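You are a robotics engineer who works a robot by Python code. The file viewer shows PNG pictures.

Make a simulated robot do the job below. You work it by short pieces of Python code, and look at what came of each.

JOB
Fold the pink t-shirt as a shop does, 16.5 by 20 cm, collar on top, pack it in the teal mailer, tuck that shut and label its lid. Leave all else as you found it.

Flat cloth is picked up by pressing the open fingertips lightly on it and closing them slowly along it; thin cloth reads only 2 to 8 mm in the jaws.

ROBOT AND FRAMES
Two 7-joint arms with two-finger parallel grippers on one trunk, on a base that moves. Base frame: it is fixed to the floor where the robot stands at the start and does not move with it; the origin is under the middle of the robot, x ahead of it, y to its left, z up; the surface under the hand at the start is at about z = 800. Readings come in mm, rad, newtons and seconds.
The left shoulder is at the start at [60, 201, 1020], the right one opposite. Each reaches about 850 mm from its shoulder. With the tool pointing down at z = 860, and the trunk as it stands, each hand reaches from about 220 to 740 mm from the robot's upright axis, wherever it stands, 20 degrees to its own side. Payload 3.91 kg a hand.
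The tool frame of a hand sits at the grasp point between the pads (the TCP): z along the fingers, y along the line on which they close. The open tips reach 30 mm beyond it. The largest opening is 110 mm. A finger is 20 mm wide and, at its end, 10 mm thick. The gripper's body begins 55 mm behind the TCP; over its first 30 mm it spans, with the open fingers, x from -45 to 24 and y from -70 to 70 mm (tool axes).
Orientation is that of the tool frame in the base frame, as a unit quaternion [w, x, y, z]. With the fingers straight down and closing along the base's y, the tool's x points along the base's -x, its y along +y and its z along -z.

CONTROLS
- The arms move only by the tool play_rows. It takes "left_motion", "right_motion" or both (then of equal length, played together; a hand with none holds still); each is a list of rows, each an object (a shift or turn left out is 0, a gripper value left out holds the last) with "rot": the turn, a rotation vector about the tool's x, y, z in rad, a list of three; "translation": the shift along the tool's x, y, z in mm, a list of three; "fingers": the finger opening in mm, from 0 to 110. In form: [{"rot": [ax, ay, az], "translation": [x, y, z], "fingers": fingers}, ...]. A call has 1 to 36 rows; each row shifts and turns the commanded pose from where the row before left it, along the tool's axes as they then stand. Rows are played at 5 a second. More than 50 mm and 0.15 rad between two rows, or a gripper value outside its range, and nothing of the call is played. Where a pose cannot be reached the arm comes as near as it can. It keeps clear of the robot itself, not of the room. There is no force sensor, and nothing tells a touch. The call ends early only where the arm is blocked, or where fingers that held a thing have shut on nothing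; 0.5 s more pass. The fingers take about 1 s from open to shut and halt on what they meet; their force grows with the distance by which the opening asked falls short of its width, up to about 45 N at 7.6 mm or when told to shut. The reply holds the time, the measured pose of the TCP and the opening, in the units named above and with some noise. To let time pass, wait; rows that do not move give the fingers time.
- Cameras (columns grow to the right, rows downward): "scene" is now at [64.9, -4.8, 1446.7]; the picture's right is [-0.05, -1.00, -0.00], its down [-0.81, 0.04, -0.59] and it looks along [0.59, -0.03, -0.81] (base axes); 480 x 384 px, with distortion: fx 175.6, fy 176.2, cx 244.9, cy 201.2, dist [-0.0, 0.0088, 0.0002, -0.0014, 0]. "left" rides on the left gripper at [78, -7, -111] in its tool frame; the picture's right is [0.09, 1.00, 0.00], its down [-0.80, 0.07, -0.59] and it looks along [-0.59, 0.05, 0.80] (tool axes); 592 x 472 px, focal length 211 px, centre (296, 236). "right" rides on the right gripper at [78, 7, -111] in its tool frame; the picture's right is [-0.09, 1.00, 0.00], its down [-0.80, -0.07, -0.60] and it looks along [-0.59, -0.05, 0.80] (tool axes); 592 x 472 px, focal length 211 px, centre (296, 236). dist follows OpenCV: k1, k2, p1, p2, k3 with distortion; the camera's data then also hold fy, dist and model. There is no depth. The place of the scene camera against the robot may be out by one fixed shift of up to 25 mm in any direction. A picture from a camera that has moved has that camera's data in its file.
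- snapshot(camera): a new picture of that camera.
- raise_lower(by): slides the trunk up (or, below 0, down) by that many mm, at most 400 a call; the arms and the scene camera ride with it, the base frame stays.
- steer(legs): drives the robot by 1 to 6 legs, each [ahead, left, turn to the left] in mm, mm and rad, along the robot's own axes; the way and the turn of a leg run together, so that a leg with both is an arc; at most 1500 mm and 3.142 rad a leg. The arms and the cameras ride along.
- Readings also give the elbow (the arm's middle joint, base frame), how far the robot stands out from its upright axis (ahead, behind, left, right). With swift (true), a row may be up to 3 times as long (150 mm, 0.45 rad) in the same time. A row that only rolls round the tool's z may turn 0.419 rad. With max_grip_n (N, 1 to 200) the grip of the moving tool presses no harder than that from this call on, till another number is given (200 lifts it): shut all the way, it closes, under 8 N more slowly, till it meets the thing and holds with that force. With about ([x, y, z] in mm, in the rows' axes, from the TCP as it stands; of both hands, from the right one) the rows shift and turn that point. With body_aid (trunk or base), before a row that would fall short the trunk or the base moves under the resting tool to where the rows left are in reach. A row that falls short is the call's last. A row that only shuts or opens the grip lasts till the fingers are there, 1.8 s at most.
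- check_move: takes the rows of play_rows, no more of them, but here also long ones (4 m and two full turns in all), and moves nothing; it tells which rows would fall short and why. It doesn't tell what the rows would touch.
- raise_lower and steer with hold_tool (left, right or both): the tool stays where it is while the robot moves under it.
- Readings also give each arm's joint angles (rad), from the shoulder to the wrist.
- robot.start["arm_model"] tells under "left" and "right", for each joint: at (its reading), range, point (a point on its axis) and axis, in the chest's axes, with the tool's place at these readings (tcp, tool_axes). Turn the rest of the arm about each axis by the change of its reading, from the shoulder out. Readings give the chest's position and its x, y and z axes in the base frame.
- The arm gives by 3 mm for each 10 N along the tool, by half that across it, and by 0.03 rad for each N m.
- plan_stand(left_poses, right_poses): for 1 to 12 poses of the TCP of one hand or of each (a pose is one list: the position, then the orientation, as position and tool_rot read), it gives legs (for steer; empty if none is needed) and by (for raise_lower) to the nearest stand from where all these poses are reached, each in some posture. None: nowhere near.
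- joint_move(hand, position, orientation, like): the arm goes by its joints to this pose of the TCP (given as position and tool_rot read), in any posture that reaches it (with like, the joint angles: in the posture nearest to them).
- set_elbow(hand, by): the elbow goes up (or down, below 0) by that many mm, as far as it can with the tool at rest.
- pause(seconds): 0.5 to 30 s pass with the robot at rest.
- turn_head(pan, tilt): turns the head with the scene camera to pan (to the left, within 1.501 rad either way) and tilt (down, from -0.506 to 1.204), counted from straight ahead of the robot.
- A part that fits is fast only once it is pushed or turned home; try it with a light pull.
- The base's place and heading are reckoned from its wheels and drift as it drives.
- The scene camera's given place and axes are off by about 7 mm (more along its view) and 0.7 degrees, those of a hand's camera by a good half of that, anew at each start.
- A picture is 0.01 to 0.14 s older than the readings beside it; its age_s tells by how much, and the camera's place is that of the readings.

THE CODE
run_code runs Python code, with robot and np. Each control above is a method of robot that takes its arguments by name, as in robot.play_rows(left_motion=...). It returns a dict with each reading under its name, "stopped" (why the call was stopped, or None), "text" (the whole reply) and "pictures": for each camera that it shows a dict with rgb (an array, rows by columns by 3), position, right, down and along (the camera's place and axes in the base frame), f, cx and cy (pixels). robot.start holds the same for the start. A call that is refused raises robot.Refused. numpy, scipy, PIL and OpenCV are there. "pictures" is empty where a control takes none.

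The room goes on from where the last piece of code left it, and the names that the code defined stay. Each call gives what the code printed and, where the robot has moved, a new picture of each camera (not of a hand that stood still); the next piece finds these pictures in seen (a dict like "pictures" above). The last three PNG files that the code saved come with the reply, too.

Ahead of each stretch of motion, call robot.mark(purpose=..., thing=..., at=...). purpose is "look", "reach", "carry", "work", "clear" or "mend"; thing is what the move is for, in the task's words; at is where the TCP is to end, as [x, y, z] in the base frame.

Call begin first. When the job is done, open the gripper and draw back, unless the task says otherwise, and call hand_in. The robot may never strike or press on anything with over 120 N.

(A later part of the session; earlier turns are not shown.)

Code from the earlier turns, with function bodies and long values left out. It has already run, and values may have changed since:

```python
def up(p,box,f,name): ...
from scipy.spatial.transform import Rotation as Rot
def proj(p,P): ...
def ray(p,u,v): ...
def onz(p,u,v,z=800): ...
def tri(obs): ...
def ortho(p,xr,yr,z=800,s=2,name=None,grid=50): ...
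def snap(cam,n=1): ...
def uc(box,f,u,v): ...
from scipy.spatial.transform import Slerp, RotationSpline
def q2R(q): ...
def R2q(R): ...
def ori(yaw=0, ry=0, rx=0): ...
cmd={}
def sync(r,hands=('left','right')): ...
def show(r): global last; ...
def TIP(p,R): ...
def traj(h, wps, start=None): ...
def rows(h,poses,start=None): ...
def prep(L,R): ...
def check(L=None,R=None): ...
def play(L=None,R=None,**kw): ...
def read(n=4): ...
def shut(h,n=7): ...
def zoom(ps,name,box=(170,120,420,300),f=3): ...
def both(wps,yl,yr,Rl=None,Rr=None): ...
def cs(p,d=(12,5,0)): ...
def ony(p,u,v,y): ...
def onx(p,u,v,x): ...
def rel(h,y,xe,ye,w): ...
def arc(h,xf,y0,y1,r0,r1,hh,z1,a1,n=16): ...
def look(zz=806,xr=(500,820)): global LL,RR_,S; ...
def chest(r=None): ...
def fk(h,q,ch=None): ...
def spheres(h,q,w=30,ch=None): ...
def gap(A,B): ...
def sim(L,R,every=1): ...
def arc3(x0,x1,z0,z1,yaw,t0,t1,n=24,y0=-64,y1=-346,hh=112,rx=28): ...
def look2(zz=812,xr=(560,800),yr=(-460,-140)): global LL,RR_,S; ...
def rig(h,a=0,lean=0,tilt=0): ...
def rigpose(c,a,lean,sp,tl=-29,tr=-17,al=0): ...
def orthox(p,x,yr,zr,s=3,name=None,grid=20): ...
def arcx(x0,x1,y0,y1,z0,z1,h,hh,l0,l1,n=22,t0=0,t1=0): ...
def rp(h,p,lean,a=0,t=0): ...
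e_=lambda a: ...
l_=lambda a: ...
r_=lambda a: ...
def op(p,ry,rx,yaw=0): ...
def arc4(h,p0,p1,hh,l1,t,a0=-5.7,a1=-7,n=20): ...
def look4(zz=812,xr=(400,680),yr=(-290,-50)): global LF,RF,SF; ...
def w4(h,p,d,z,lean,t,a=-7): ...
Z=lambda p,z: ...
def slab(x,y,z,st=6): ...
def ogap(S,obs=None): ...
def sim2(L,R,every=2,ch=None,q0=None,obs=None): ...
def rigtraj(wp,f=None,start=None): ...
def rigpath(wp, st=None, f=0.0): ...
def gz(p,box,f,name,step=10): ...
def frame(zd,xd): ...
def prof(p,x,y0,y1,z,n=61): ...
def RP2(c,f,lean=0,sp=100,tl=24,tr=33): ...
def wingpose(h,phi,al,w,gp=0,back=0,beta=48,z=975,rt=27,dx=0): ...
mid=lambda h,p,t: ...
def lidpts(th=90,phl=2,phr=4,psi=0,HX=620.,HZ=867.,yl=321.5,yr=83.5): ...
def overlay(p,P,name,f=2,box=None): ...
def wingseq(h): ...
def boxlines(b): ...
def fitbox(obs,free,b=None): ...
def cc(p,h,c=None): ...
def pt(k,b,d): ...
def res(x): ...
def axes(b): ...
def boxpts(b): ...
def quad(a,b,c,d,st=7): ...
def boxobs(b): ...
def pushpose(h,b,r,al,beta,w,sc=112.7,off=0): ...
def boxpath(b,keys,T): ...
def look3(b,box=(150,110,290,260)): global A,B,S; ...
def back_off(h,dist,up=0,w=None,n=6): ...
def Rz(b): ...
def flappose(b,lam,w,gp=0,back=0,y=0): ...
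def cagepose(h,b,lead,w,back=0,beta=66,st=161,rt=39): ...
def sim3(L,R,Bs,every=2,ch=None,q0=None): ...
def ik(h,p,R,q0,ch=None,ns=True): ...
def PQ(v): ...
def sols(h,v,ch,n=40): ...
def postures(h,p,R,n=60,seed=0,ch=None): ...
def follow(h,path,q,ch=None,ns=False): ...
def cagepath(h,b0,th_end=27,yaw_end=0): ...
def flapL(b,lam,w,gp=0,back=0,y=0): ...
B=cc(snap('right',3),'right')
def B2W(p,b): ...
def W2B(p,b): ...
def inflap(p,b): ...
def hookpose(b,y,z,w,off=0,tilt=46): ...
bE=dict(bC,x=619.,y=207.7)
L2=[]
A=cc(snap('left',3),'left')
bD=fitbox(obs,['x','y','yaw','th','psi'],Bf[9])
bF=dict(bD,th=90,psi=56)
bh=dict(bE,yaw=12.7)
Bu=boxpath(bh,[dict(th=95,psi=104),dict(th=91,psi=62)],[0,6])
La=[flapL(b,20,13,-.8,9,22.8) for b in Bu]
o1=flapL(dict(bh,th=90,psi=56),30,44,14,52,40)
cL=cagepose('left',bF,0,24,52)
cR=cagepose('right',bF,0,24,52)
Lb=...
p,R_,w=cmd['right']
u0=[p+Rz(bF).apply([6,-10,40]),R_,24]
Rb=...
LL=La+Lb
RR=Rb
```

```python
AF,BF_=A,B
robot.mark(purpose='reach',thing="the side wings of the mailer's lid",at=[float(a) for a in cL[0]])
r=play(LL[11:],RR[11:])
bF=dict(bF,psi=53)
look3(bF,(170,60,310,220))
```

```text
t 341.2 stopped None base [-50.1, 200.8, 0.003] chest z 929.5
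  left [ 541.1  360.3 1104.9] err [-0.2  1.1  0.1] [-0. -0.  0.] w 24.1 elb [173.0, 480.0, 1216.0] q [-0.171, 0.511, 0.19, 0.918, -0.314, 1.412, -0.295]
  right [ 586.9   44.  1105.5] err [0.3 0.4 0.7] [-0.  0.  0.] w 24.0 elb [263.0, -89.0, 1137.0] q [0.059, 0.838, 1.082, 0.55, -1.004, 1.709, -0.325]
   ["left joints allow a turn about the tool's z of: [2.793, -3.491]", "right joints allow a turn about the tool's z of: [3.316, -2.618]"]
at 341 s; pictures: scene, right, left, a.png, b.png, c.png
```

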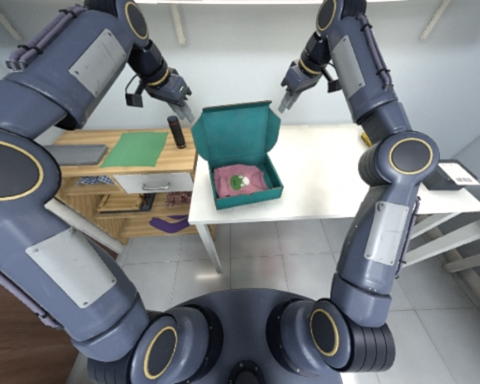

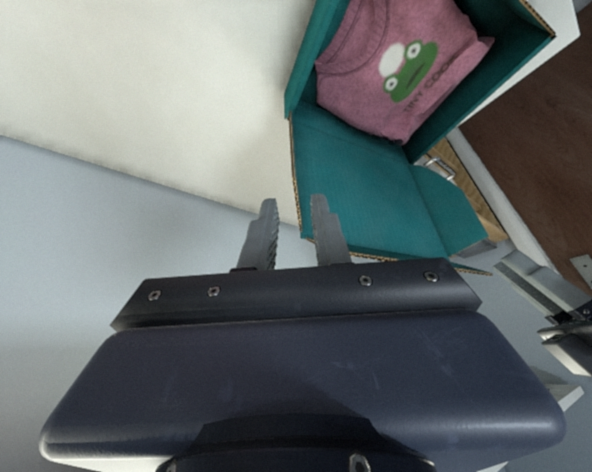

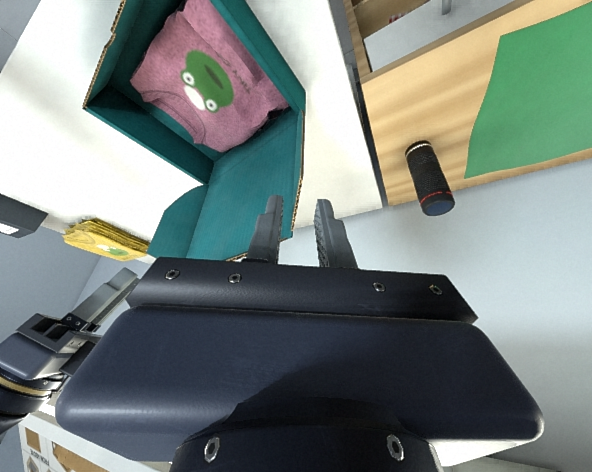

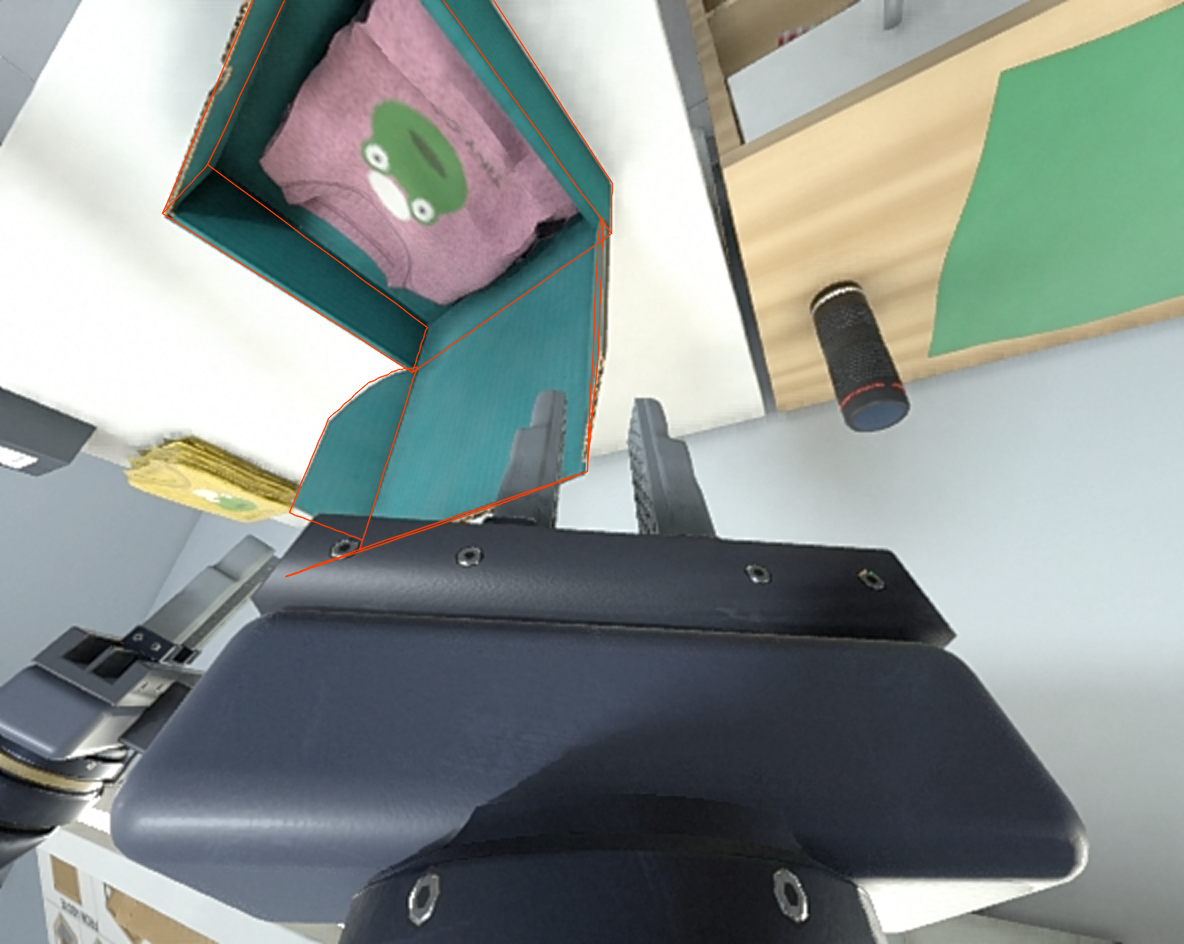

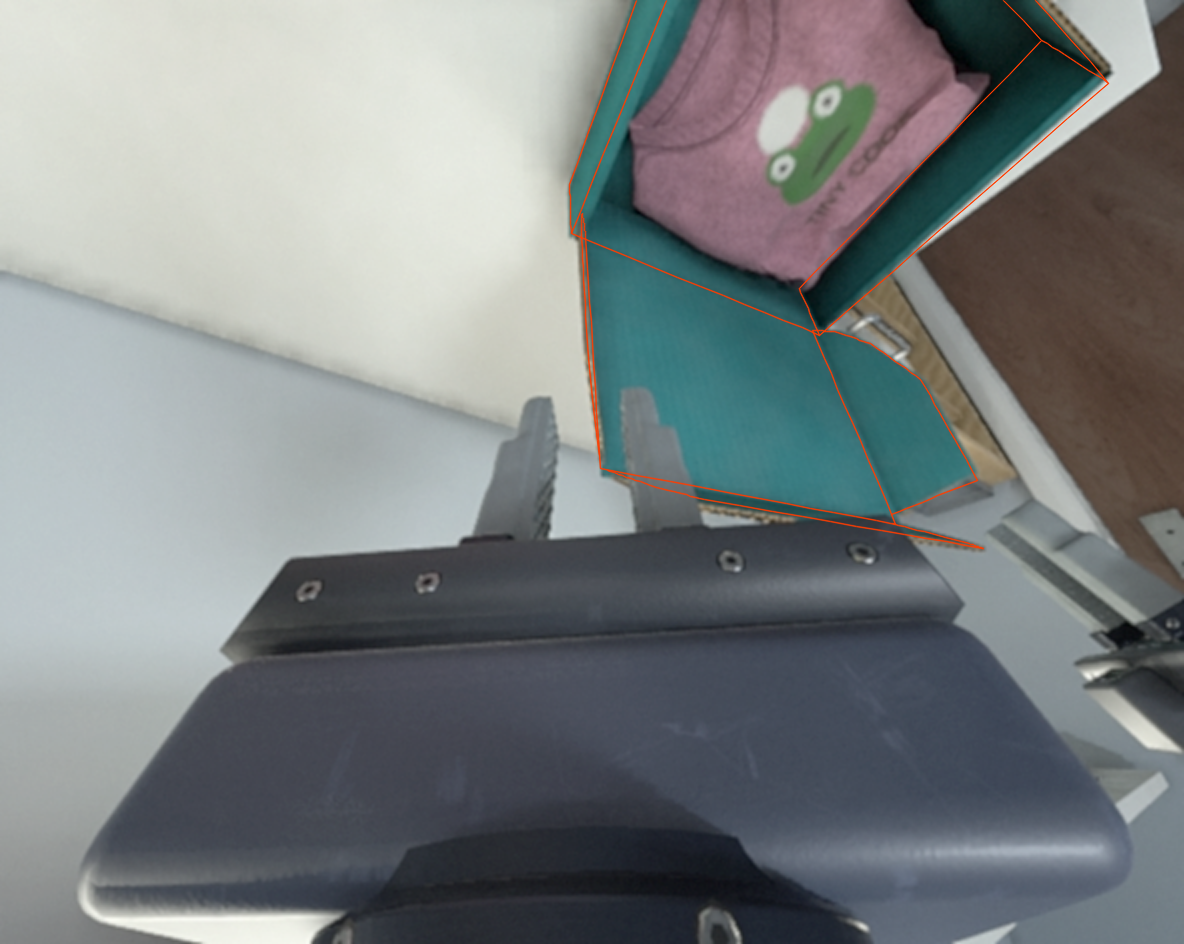

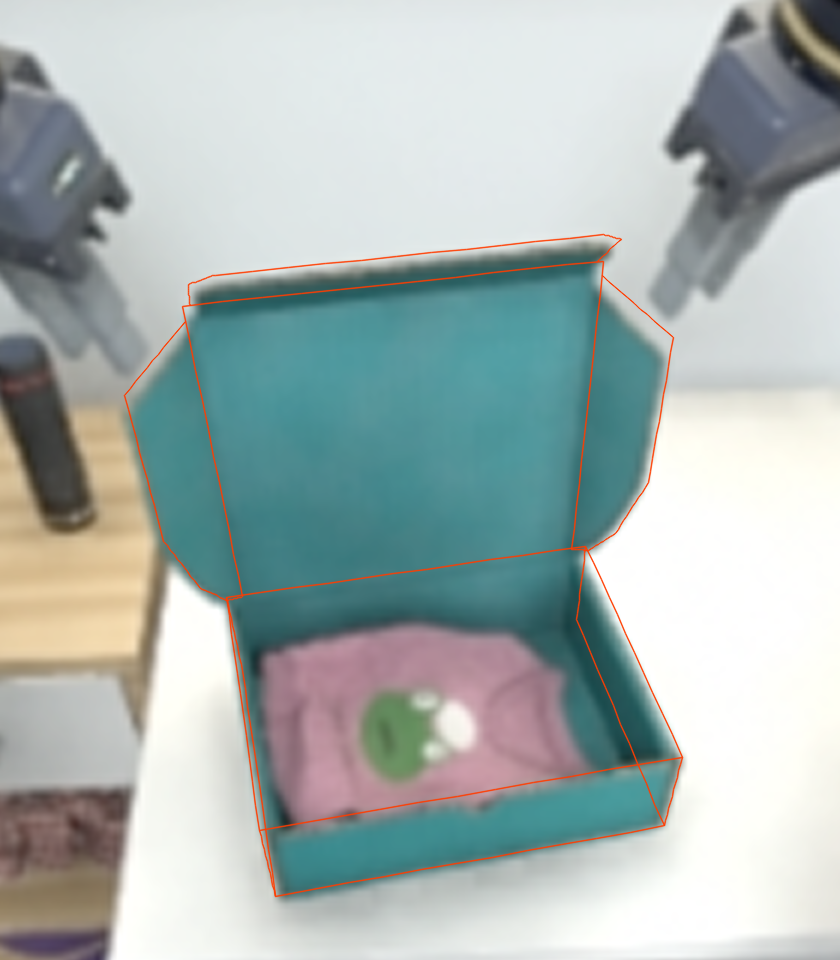

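```python
bG=dict(bF,phl=47.5,phr=61)
def cage_plan(b0,xe=612,the=26,ye=203):
    Bs=boxpath(b0,[dict(th=90,phl=b0['phl'],phr=b0['phr'],yaw=b0['yaw'],lead=0,x=b0['x'],y=b0['y']),
                   dict(th=86,phl=95,phr=95,yaw=b0['yaw']*.6,lead=9,x=b0['x'],y=b0['y']),
                   dict(th=58,phl=95,phr=95,yaw=0,lead=9,x=(b0['x']+xe)/2,y=ye),
                   dict(th=the,phl=95,phr=95,yaw=0,lead=9,x=xe,y=ye)],[0,9,18,28])
    return Bs,[cagepose('left',b,b['lead'],6) for b in Bs],[cagepose('right',b,b['lead'],6) for b in Bs]
Li=traj('left',[(5,*cagepose('left',bG,0,24,0))]); Ri=traj('right',[(5,*cagepose('right',bG,0,24,0))])
Bs,Lc,Rc=cage_plan(bG)
r=check(Li+Lc,Ri+Rc)
q=sim3(Li+Lc,Ri+Rc,[bG]*5+Bs,2)
for v in(Lc[-1],Rc[-1]): print(v[0].round(),(v[0]+v[1].apply([84,0,-119])).round())
```

```text
left 33 rows; max step 12.9 0.158
right 33 rows; max step 15.1 0.131
every row is in reach
0 (199, 'body', 'body') L (66, 'body', 'flap') (24, 'lwing') R (61, 'body', 'flap') (25, 'rwing') e 0.0 0.0 [ 0.9 -0.3  1.4 -0.3] [ 0.6 -1.   1.7 -0.3] top 1268
2 (190, 'body', 'body') L (46, 'body', 'flap') (10, 'lwing') R (41, 'body', 'flap') (10, 'rwing') e 0.0 0.0 [ 1.  -0.4  1.4 -0.3] [ 0.6 -0.9  1.6 -0.3] top 1249
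4 (181, 'body', 'body') L (27, 'body', 'flap') (8, 'lwing') R (21, 'body', 'flap') (8, 'rwing') e 0.0 0.0 [ 1.  -0.4  1.3 -0.2] [ 0.7 -0.9  1.6 -0.3] top 1258
6 (144, 'body', 'body') L (19, 'body', 'flap') (-1, 'lwing') R (16, 'body', 'flap') (-1, 'rwing') e 0.0 0.0 [ 1.1 -0.6  1.3  0.2] [ 0.8 -0.9  1.5  0. ] top 1207
8 (114, 'body', 'body') L (13, 'body', 'flap') (-1, 'lwing') R (13, 'body', 'flap') (-1, 'rwing') e 0.0 0.0 [ 1.1 -0.7  1.3  0.5] [ 0.9 -1.   1.4  0.3] top 1152
10 (88, 'body', 'body') L (12, 'body', 'flap') (-1, 'lwing') R (12, 'body', 'flap') (-1, 'rwing') e 0.0 0.0 [ 1.1 -0.8  1.4  0.8] [ 1.  -1.   1.4  0.6] top 1151
12 (73, 'body', 'body') L (11, 'body', 'flap') (-1, 'lwing') R (11, 'body', 'flap') (-1, 'rwing') e 0.0 0.0 [ 1.1 -0.9  1.4  1. ] [ 1.  -1.   1.4  0.7] top 1046
14 (71, 'body', 'body') L (10, 'body', 'flap') (-1, 'lwing') R (10, 'body', 'flap') (-1, 'rwing') e 0.0 0.0 [ 1.1 -1.   1.4  1. ] [ 1.1 -1.1  1.4  0.8] top 0
16 (71, 'body', 'body') L (10, 'body', 'flap') (-1, 'lwing') R (10, 'body', 'flap') (-1, 'rwing') e 0.0 0.0 [ 1.3 -1.1  1.3  1.1] [ 1.3 -1.1  1.2  1. ] top 0
18 (71, 'body', 'body') L (10, 'body', 'flap') (-1, 'lwing') R (10, 'body', 'flap') (-1, 'rwing') e 0.0 0.0 [ 1.5 -1.2  1.1  1.2] [ 1.5 -1.2  1.1  1.2] top 0
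20 (71, 'body', 'body') L (10, 'body', 'flap') (-1, 'lwing') R (10, 'body', 'flap') (-1, 'rwing') e 0.0 0.0 [ 1.8 -1.4  1.   1.5] [ 1.8 -1.4  1.   1.4] top 0
22 (71, 'body', 'body') L (10, 'body', 'flap') (-1, 'lwing') R (10, 'body', 'flap') (-1, 'rwing') e 0.0 0.0 [ 1.9 -1.6  0.9  1.7] [ 1.9 -1.6  0.9  1.7] top 0
24 (71, 'body', 'body') L (10, 'body', 'flap') (-1, 'lwing') R (10, 'body', 'flap') (-1, 'rwing') e 0.0 0.0 [ 2.1 -1.8  0.9  2. ] [ 2.1 -1.9  0.9  2. ] top 0
26 (71, 'body', 'body') L (10, 'body', 'flap') (-1, 'lwing') R (10, 'body', 'flap') (-1, 'rwing') e 0.0 0.0 [ 2.2 -2.1  1.   2.3] [ 2.2 -2.1  1.   2.3] top 0
28 (71, 'body', 'body') L (10, 'body', 'flap') (-1, 'lwing') R (10, 'body', 'flap') (-1, 'rwing') e 0.0 0.0 [ 2.3 -2.3  1.2  2.4] [ 2.3 -2.3  1.2  2.4] top 0
30 (71, 'body', 'body') L (10, 'body', 'flap') (-1, 'lwing') R (10, 'body', 'flap') (-1, 'rwing') e 0.0 0.0 [ 2.4 -2.5  1.5  2.6] [ 2.4 -2.5  1.5  2.5] top 0
32 (71, 'body', 'body') L (10, 'body', 'flap') (-1, 'lwing') R (10, 'body', 'flap') (-1, 'rwing') e 0.0 0.0 [ 2.4 -2.7  1.7  2.6] [ 2.4 -2.7  1.7  2.6] top 0
[421. 315. 906.] [300. 285. 829.]
[421.  91. 906.] [300. 121. 829.]
at 341 s; pictures: scene
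```

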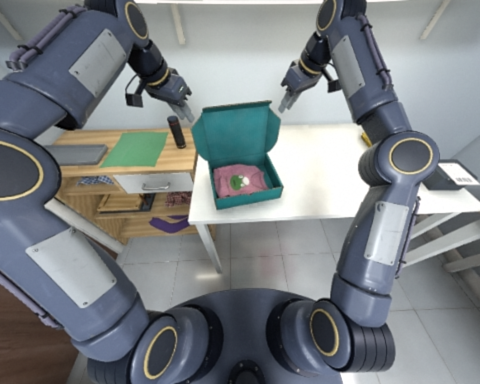

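```python
robot.mark(purpose='reach',thing="the side wings of the mailer's lid",at=[float(a) for a in Li[-1][0]])
Li2=Li+[[Li[-1][0],Li[-1][1],6]]; Ri2=Ri+[[Ri[-1][0],Ri[-1][1],6]]
r=play(Li2,Ri2)
look3(bG,(170,60,310,220))
```

```text
t 343.4 stopped None base [-50.1, 200.8, 0.003] chest z 929.3
  left [ 560.1  350.  1057. ] err [ 0.2  0.9 -0.3] [-0. -0. -0.] w 6.1 elb [189.0, 479.0, 1207.0] q [-0.145, 0.562, 0.187, 0.991, -0.312, 1.292, -0.305]
  right [ 603.4   57.7 1057.3] err [0.3 0.9 0. ] [-0.  0. -0.] w 6.0 elb [273.0, -102.0, 1118.0] q [0.127, 0.892, 1.114, 0.682, -1.03, 1.593, -0.267]
   ["left joints allow a turn about the tool's z of: [2.793, -3.491]", "right joints allow a turn about the tool's z of: [3.316, -2.793]"]
at 343 s; pictures: scene, right, left, a.png, b.png, c.png
```

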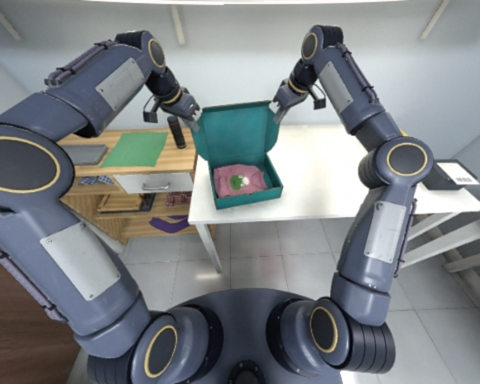

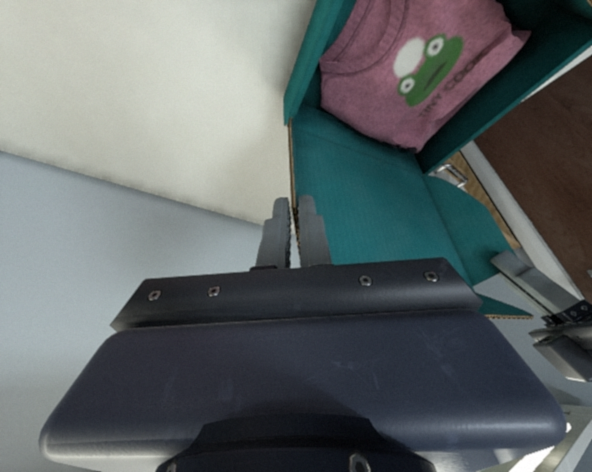

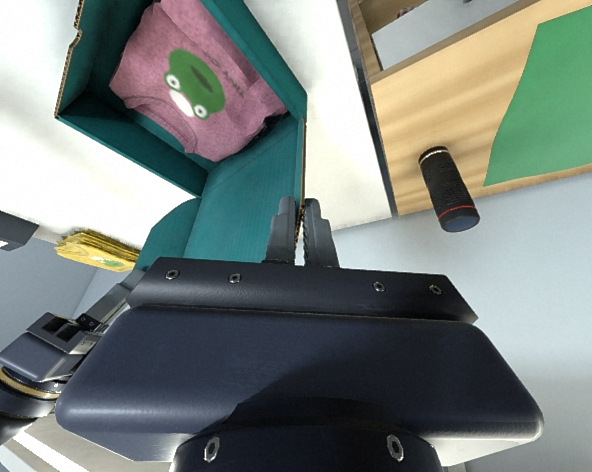

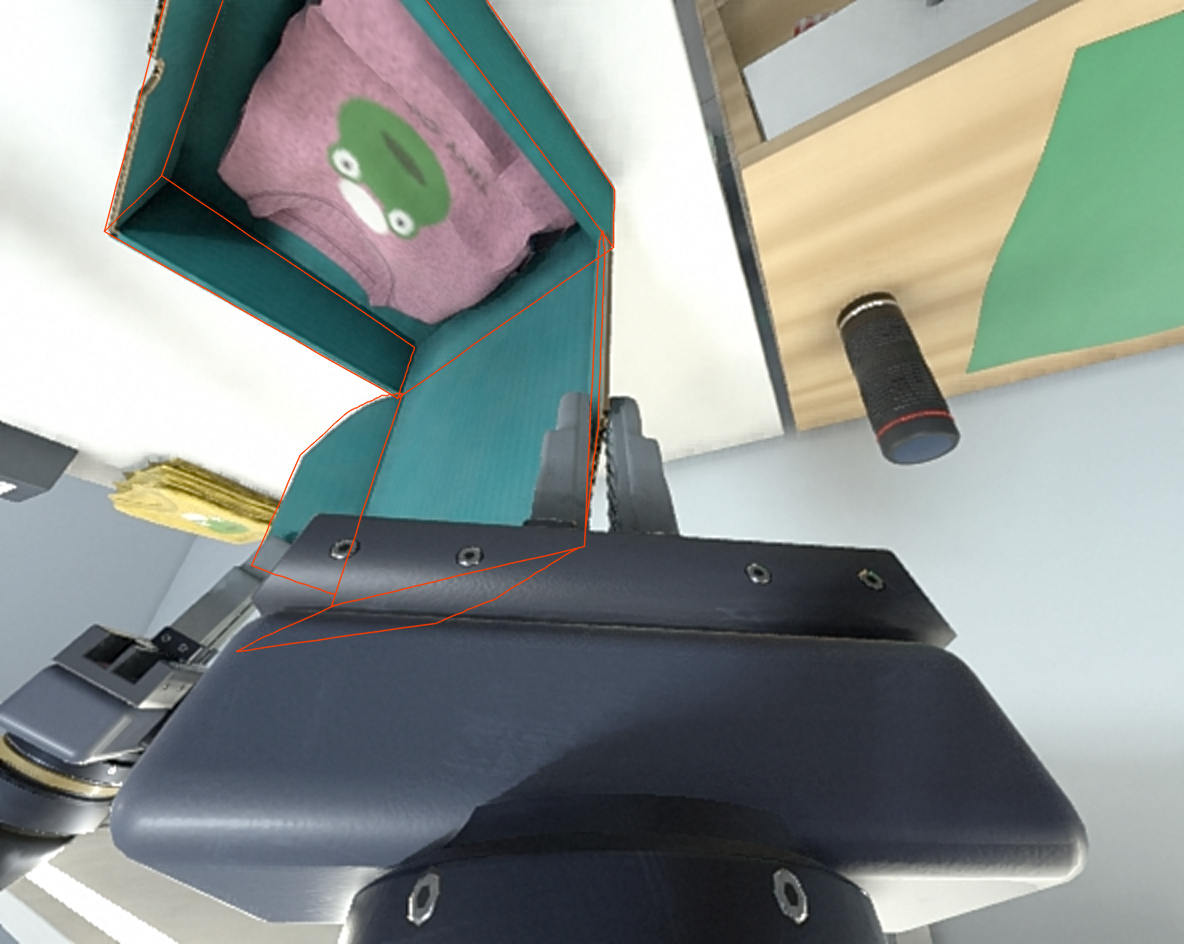

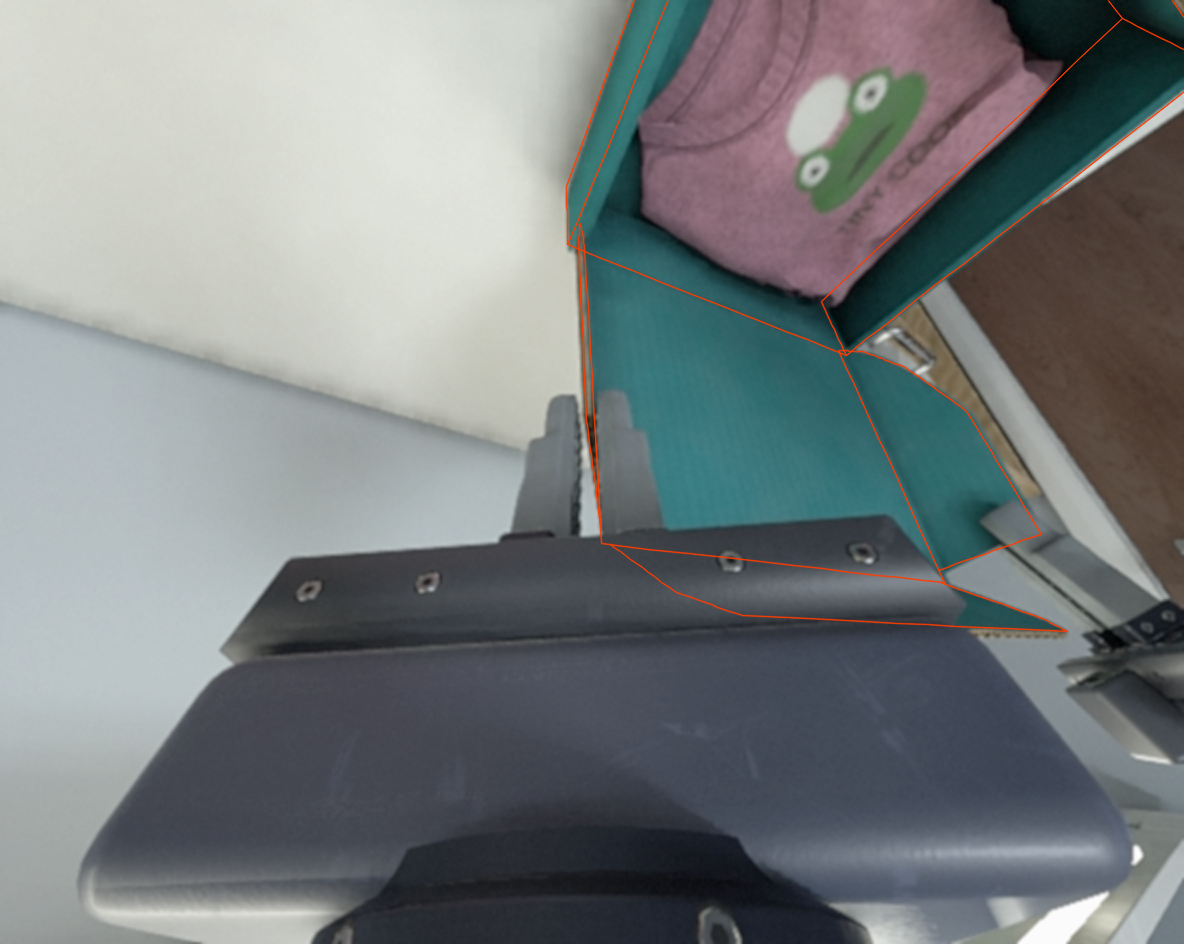

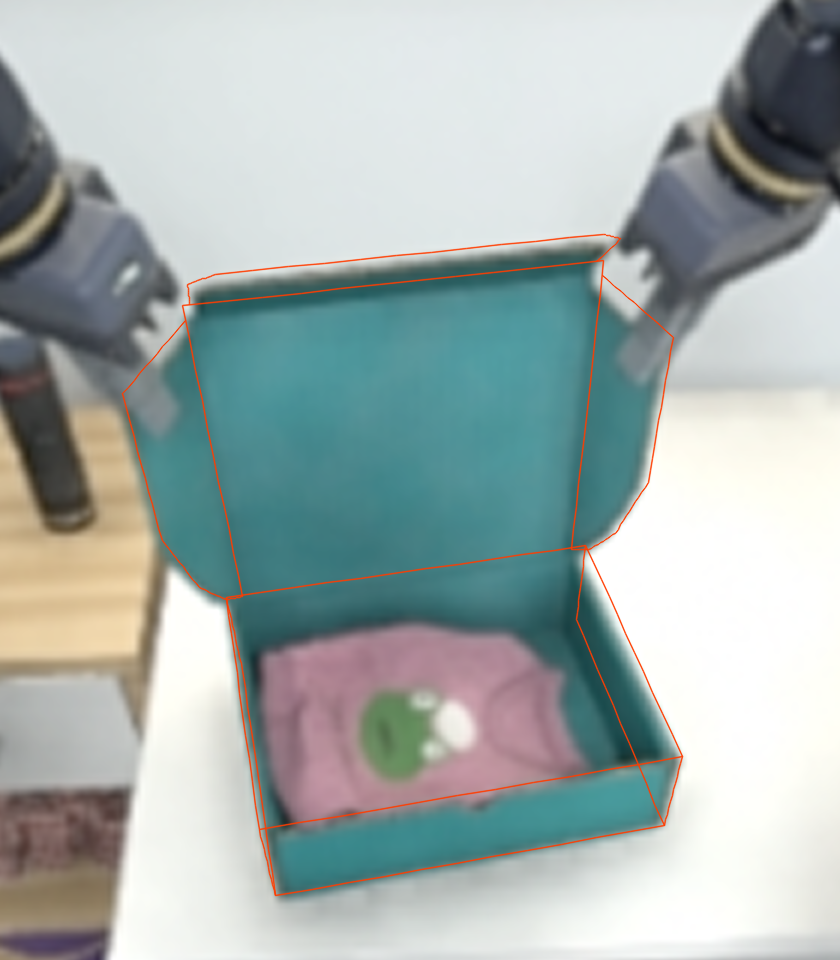

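```python
def cage_plan(b0,xe=612,the=26,ye=203):
    Bs=boxpath(b0,[dict(th=90,phl=b0['phl'],phr=b0['phr'],yaw=b0['yaw'],lead=0,x=b0['x'],y=b0['y']),
                   dict(th=90,phl=70,phr=77,yaw=b0['yaw'],lead=8,x=b0['x'],y=b0['y']),
                   dict(th=84,phl=95,phr=95,yaw=b0['yaw']*.8,lead=9,x=b0['x'],y=b0['y']),
                   dict(th=58,phl=95,phr=95,yaw=0,lead=9,x=(b0['x']+xe)/2,y=ye),
                   dict(th=the,phl=95,phr=95,yaw=0,lead=9,x=xe,y=ye)],[0,5,11,19,29])
    return Bs,[cagepose('left',b,b['lead'],6) for b in Bs],[cagepose('right',b,b['lead'],6) for b in Bs]
Bs,Lc,Rc=cage_plan(bG)
r=check(Lc,Rc)
if 'every row' in r['text']:
    robot.mark(purpose='work',thing="fold in the side wings and lower the mailer's lid",at=[float(a) for a in Lc[-1][0]])
    r=play(Lc[:11],Rc[:11])
    look3(Bs[10],(170,60,310,220))
```

```text
left 29 rows; max step 12.2 0.12
right 29 rows; max step 16.0 0.096
every row is in reach
t 346.1 stopped None base [-50.1, 200.7, 0.003] chest z 929.7
  left [ 537.9  306.9 1051.6] err [-0.3  0.   0.7] [ 0. -0.  0.] w 6.6 elb [159.0, 414.0, 1233.0] q [-0.571, 0.55, -0.14, 1.19, -0.635, 1.201, 0.92]
  right [ 568.3   85.2 1051. ] err [-0.5  0.8  0.1] [-0.  0. -0.] w 7.3 elb [230.0, -105.0, 1164.0] q [0.094, 0.707, 0.941, 1.122, -1.171, 1.396, 0.798]
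   ["left joints allow a turn about the tool's z of: [4.014, -2.793]", "right joints allow a turn about the tool's z of: [2.269, -3.84]"]
at 346 s; pictures: scene, right, left, a.png, b.png, c.png
```

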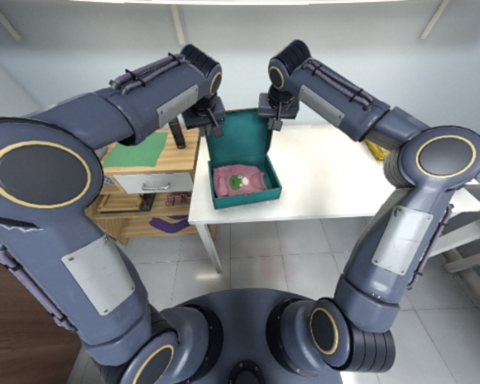

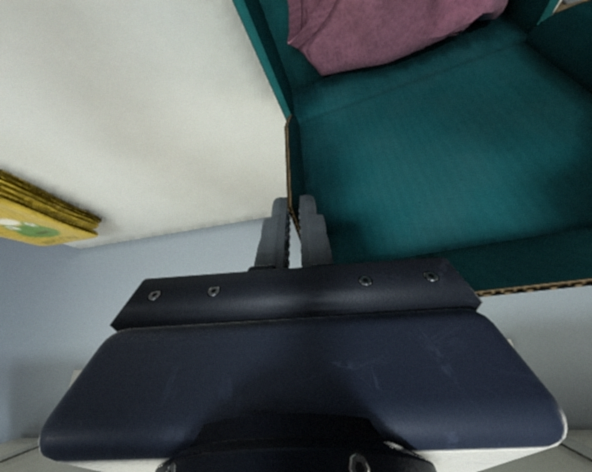

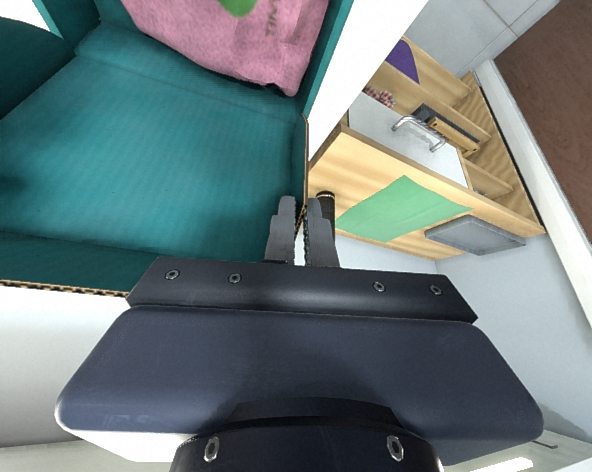

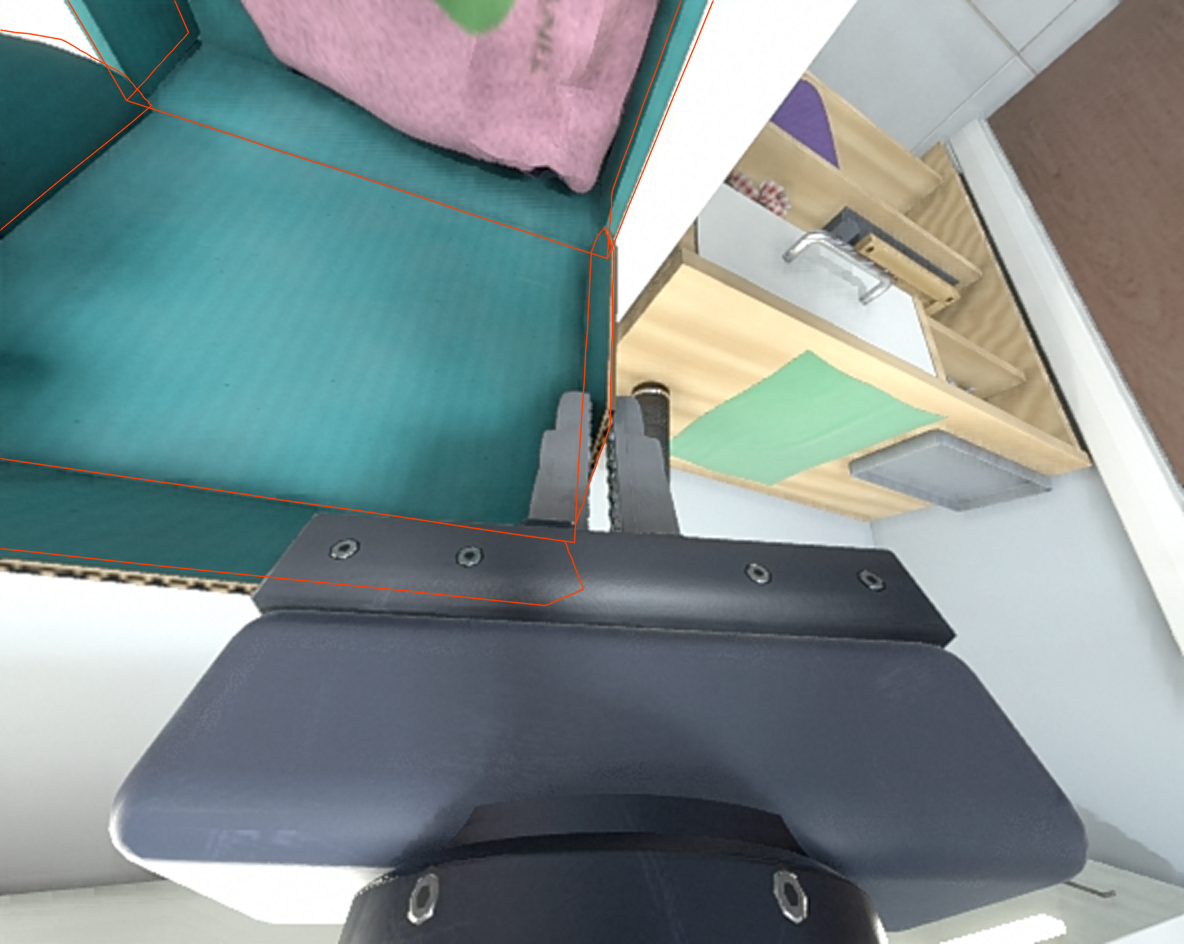

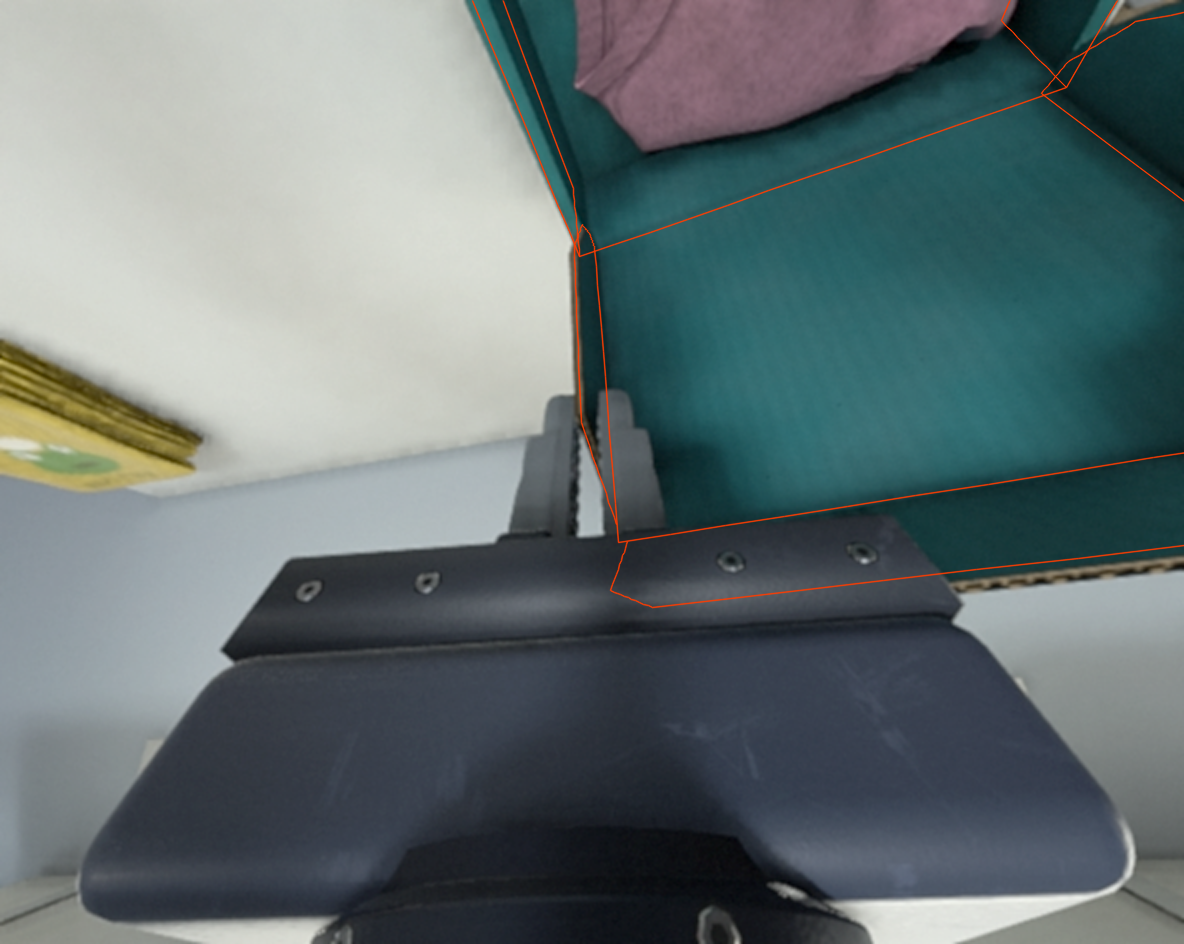

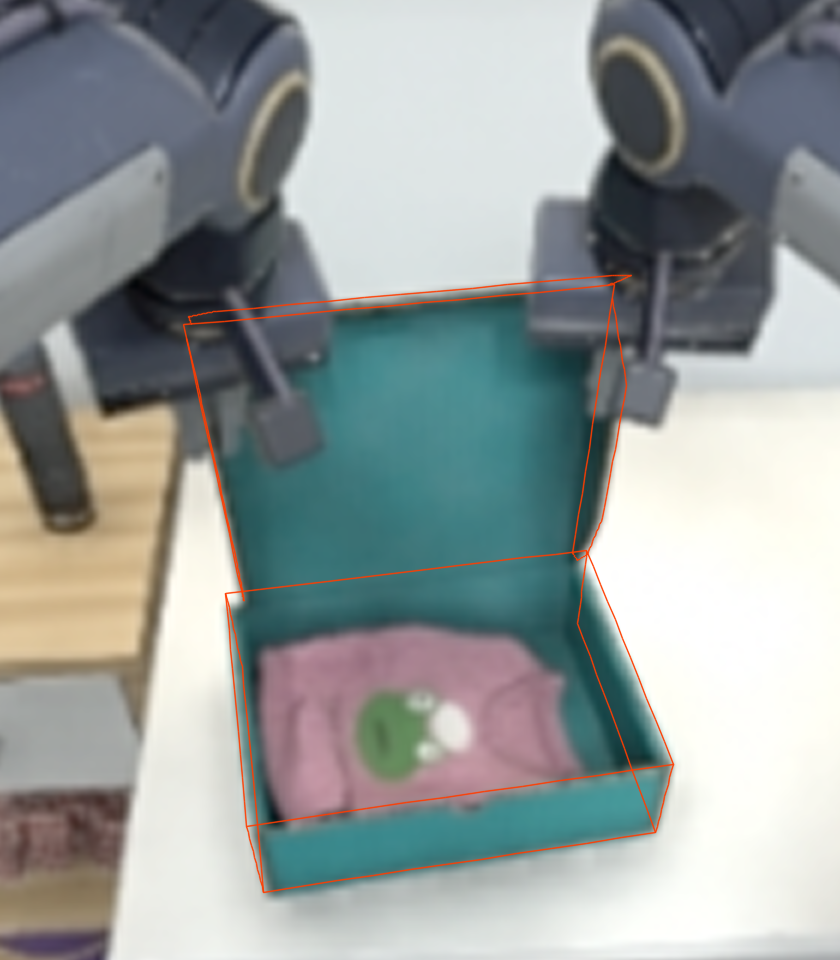

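```python
r=play(Lc[11:21],Rc[11:21])
print(Bs[20])
look3(Bs[20],(170,60,310,220))
```

```text
t 348.6 stopped None base [-50.1, 200.8, 0.003] chest z 929.7
  left [459.8 315.8 986.5] err [0.3 0.5 1.6] [ 0. -0.  0.] w 6.8 elb [72.0, 452.0, 1259.0] q [-0.838, 0.276, -0.361, 2.093, -1.803, 0.644, 2.114]
  right [458.9  91.4 985. ] err [-0.6  0.7  0.1] [-0. -0. -0.] w 7.5 elb [129.0, -126.0, 1220.0] q [0.173, 0.36, 0.822, 2.098, -1.881, 0.984, 1.998]
   ["left joints allow a turn about the tool's z of: [6.283, -0.873]", "right joints allow a turn about the tool's z of: [1.047, -5.061]"]
{'x': np.float64(616.2822855886135), 'y': np.float64(203.0), 'yaw': np.float64(0.0), 'th': np.float64(51.558173718807836), 'phl': np.float64(95.0), 'phr': np.float64(95.0), 'psi': 53, 'lead': np.float64(9.0)}
at 349 s; pictures: scene, right, left, a.png, b.png, c.png
```

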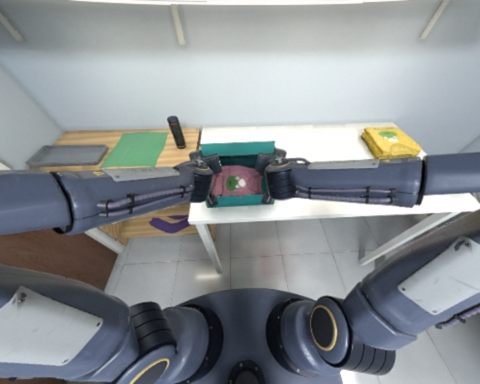

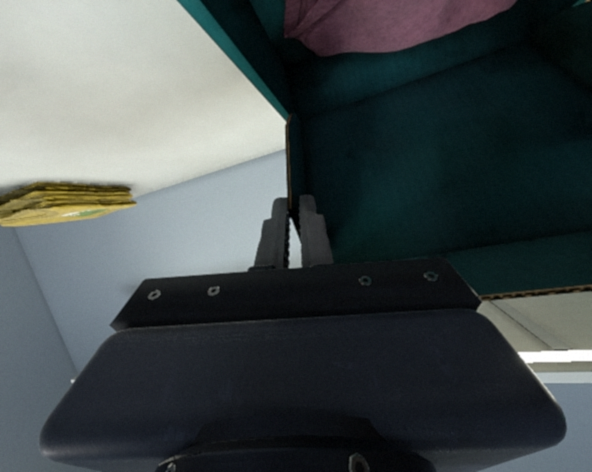

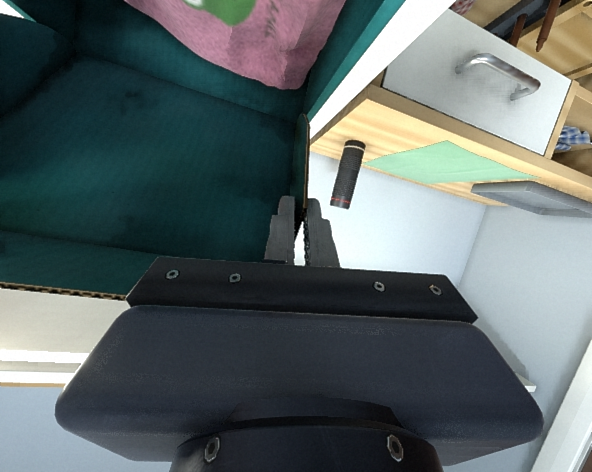

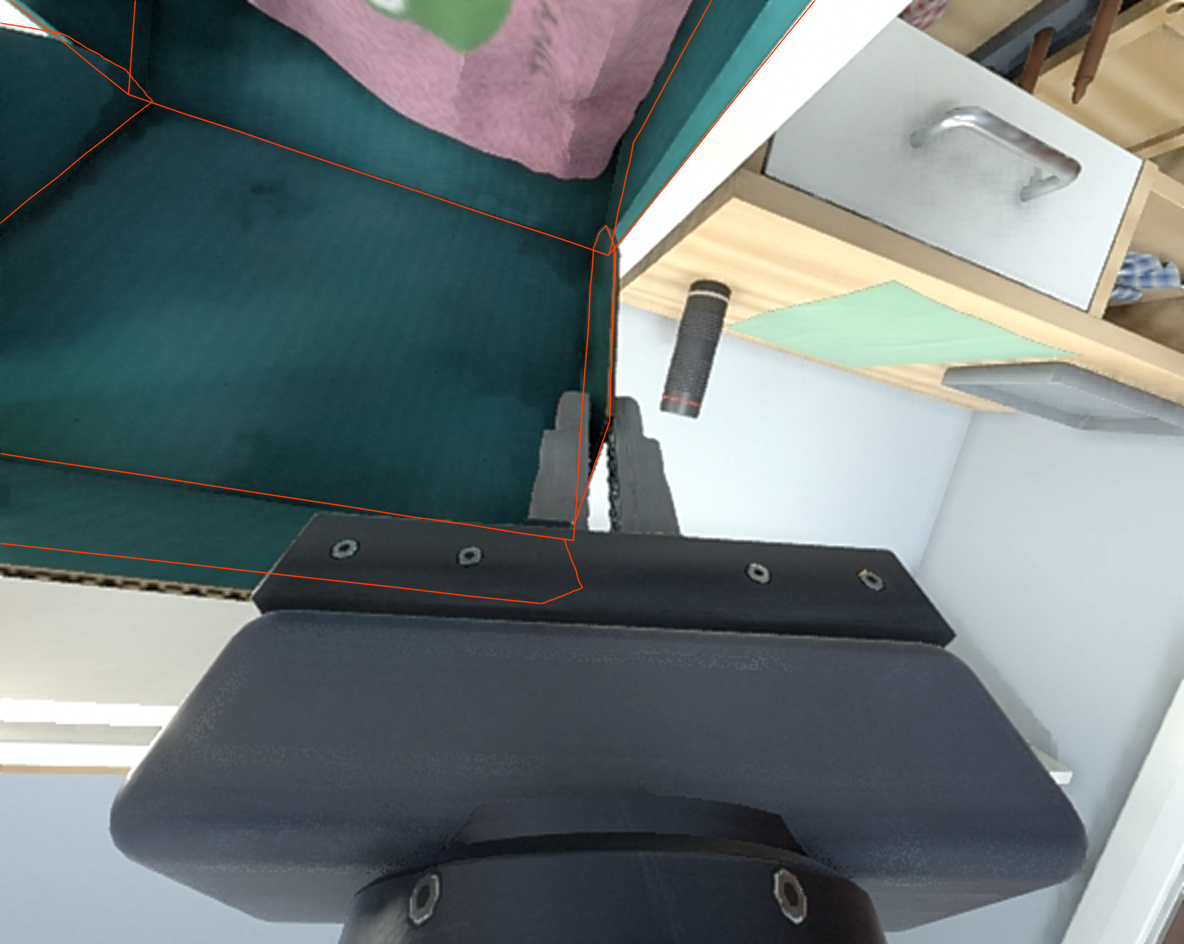

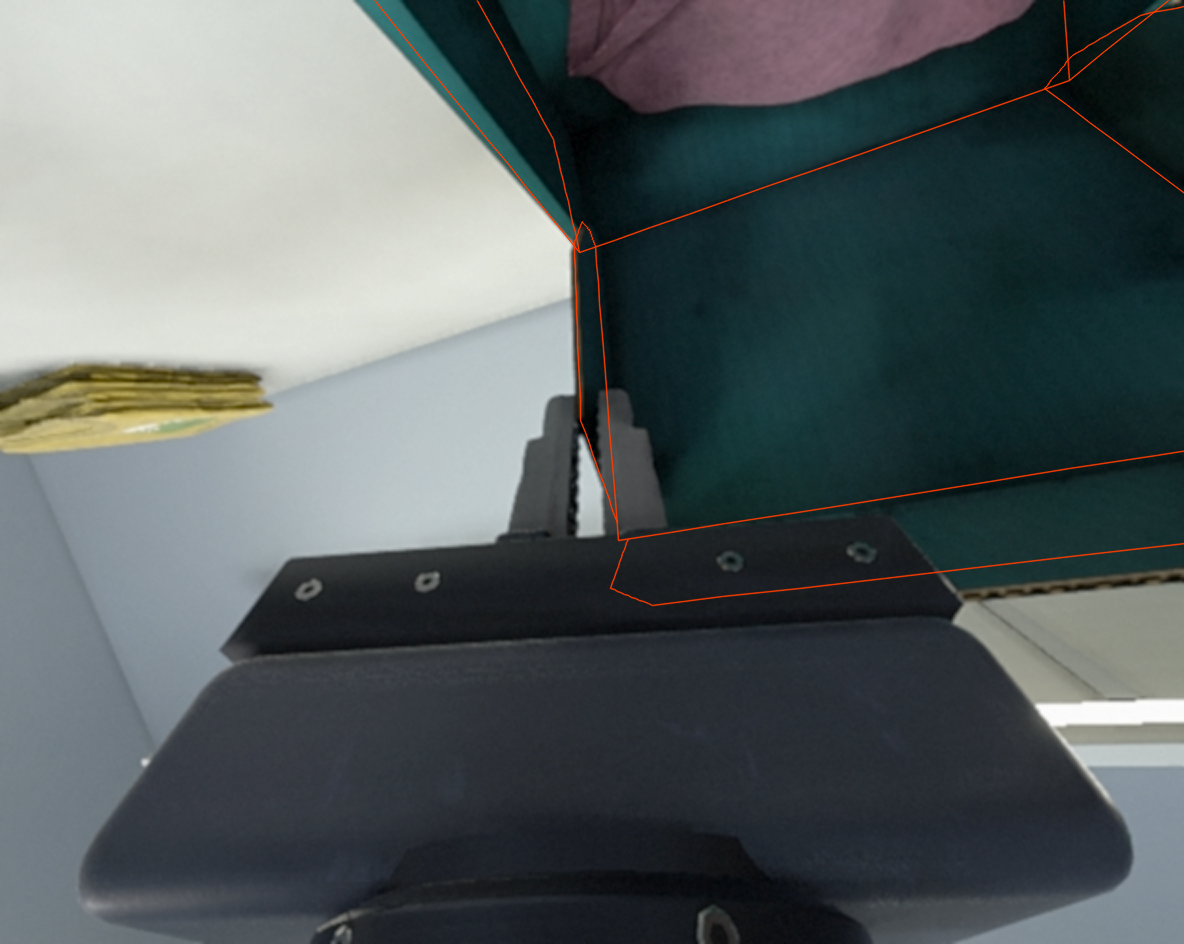

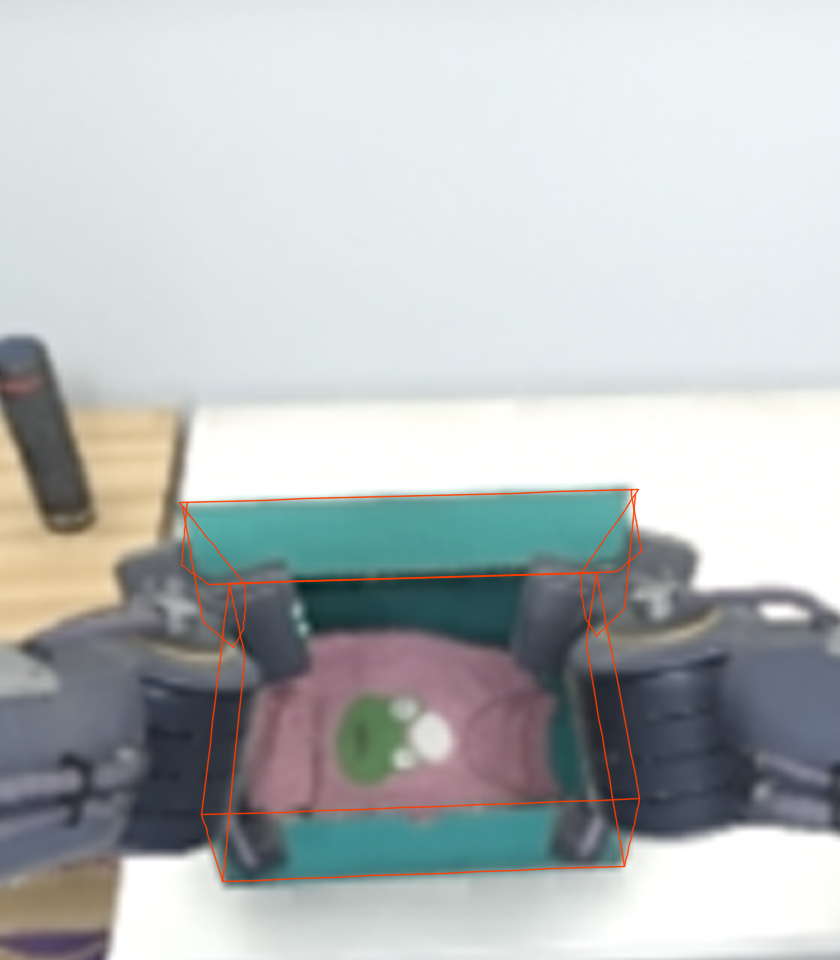

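```python
r=check(Lc[21:],Rc[21:])
print([round(b['th'],1) for b in Bs[21:]])
if 'every row' in r['text']:
    r=play(Lc[21:26],Rc[21:26])
    look3(dict(Bs[25],psi=49),(170,100,310,220))
    def bright(p,g=.55):
        return dict(p,rgb=(255*(p['rgb']/255.)**g).astype(np.uint8))
    overlay(bright(A),boxlines(dict(Bs[25],psi=49)),'a.png',2); overlay(bright(B),boxlines(dict(Bs[25],psi=49)),'b.png',2)
```

```text
left 8 rows; max step 11.3 0.056
right 8 rows; max step 11.3 0.056
every row is in reach
[np.float64(48.3), np.float64(45.1), np.float64(41.9), np.float64(38.7), np.float64(35.5), np.float64(32.4), np.float64(29.2), np.float64(26.0)]
t 350.1 stopped None base [-50.1, 200.7, 0.003] chest z 929.7
  left [430.9 315.8 937.8] err [0.1 0.5 0.6] [ 0. -0.  0.] w 6.6 elb [119.0, 409.0, 1250.0] q [-0.77, 0.464, -0.309, 2.358, -2.433, 1.061, 2.875]
  right [430.4  91.6 937.4] err [-0.4  0.9  0.2] [-0.  0. -0.] w 7.5 elb [190.0, -117.0, 1191.0] q [0.122, 0.562, 0.719, 2.36, -2.435, 1.375, 2.491]
   ["left joints allow a turn about the tool's z of: [6.283, -0.175]", "right joints allow a turn about the tool's z of: [1.396, -6.283]"]
at 350 s; pictures: scene, right, left, c.png, a.png, b.png
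```

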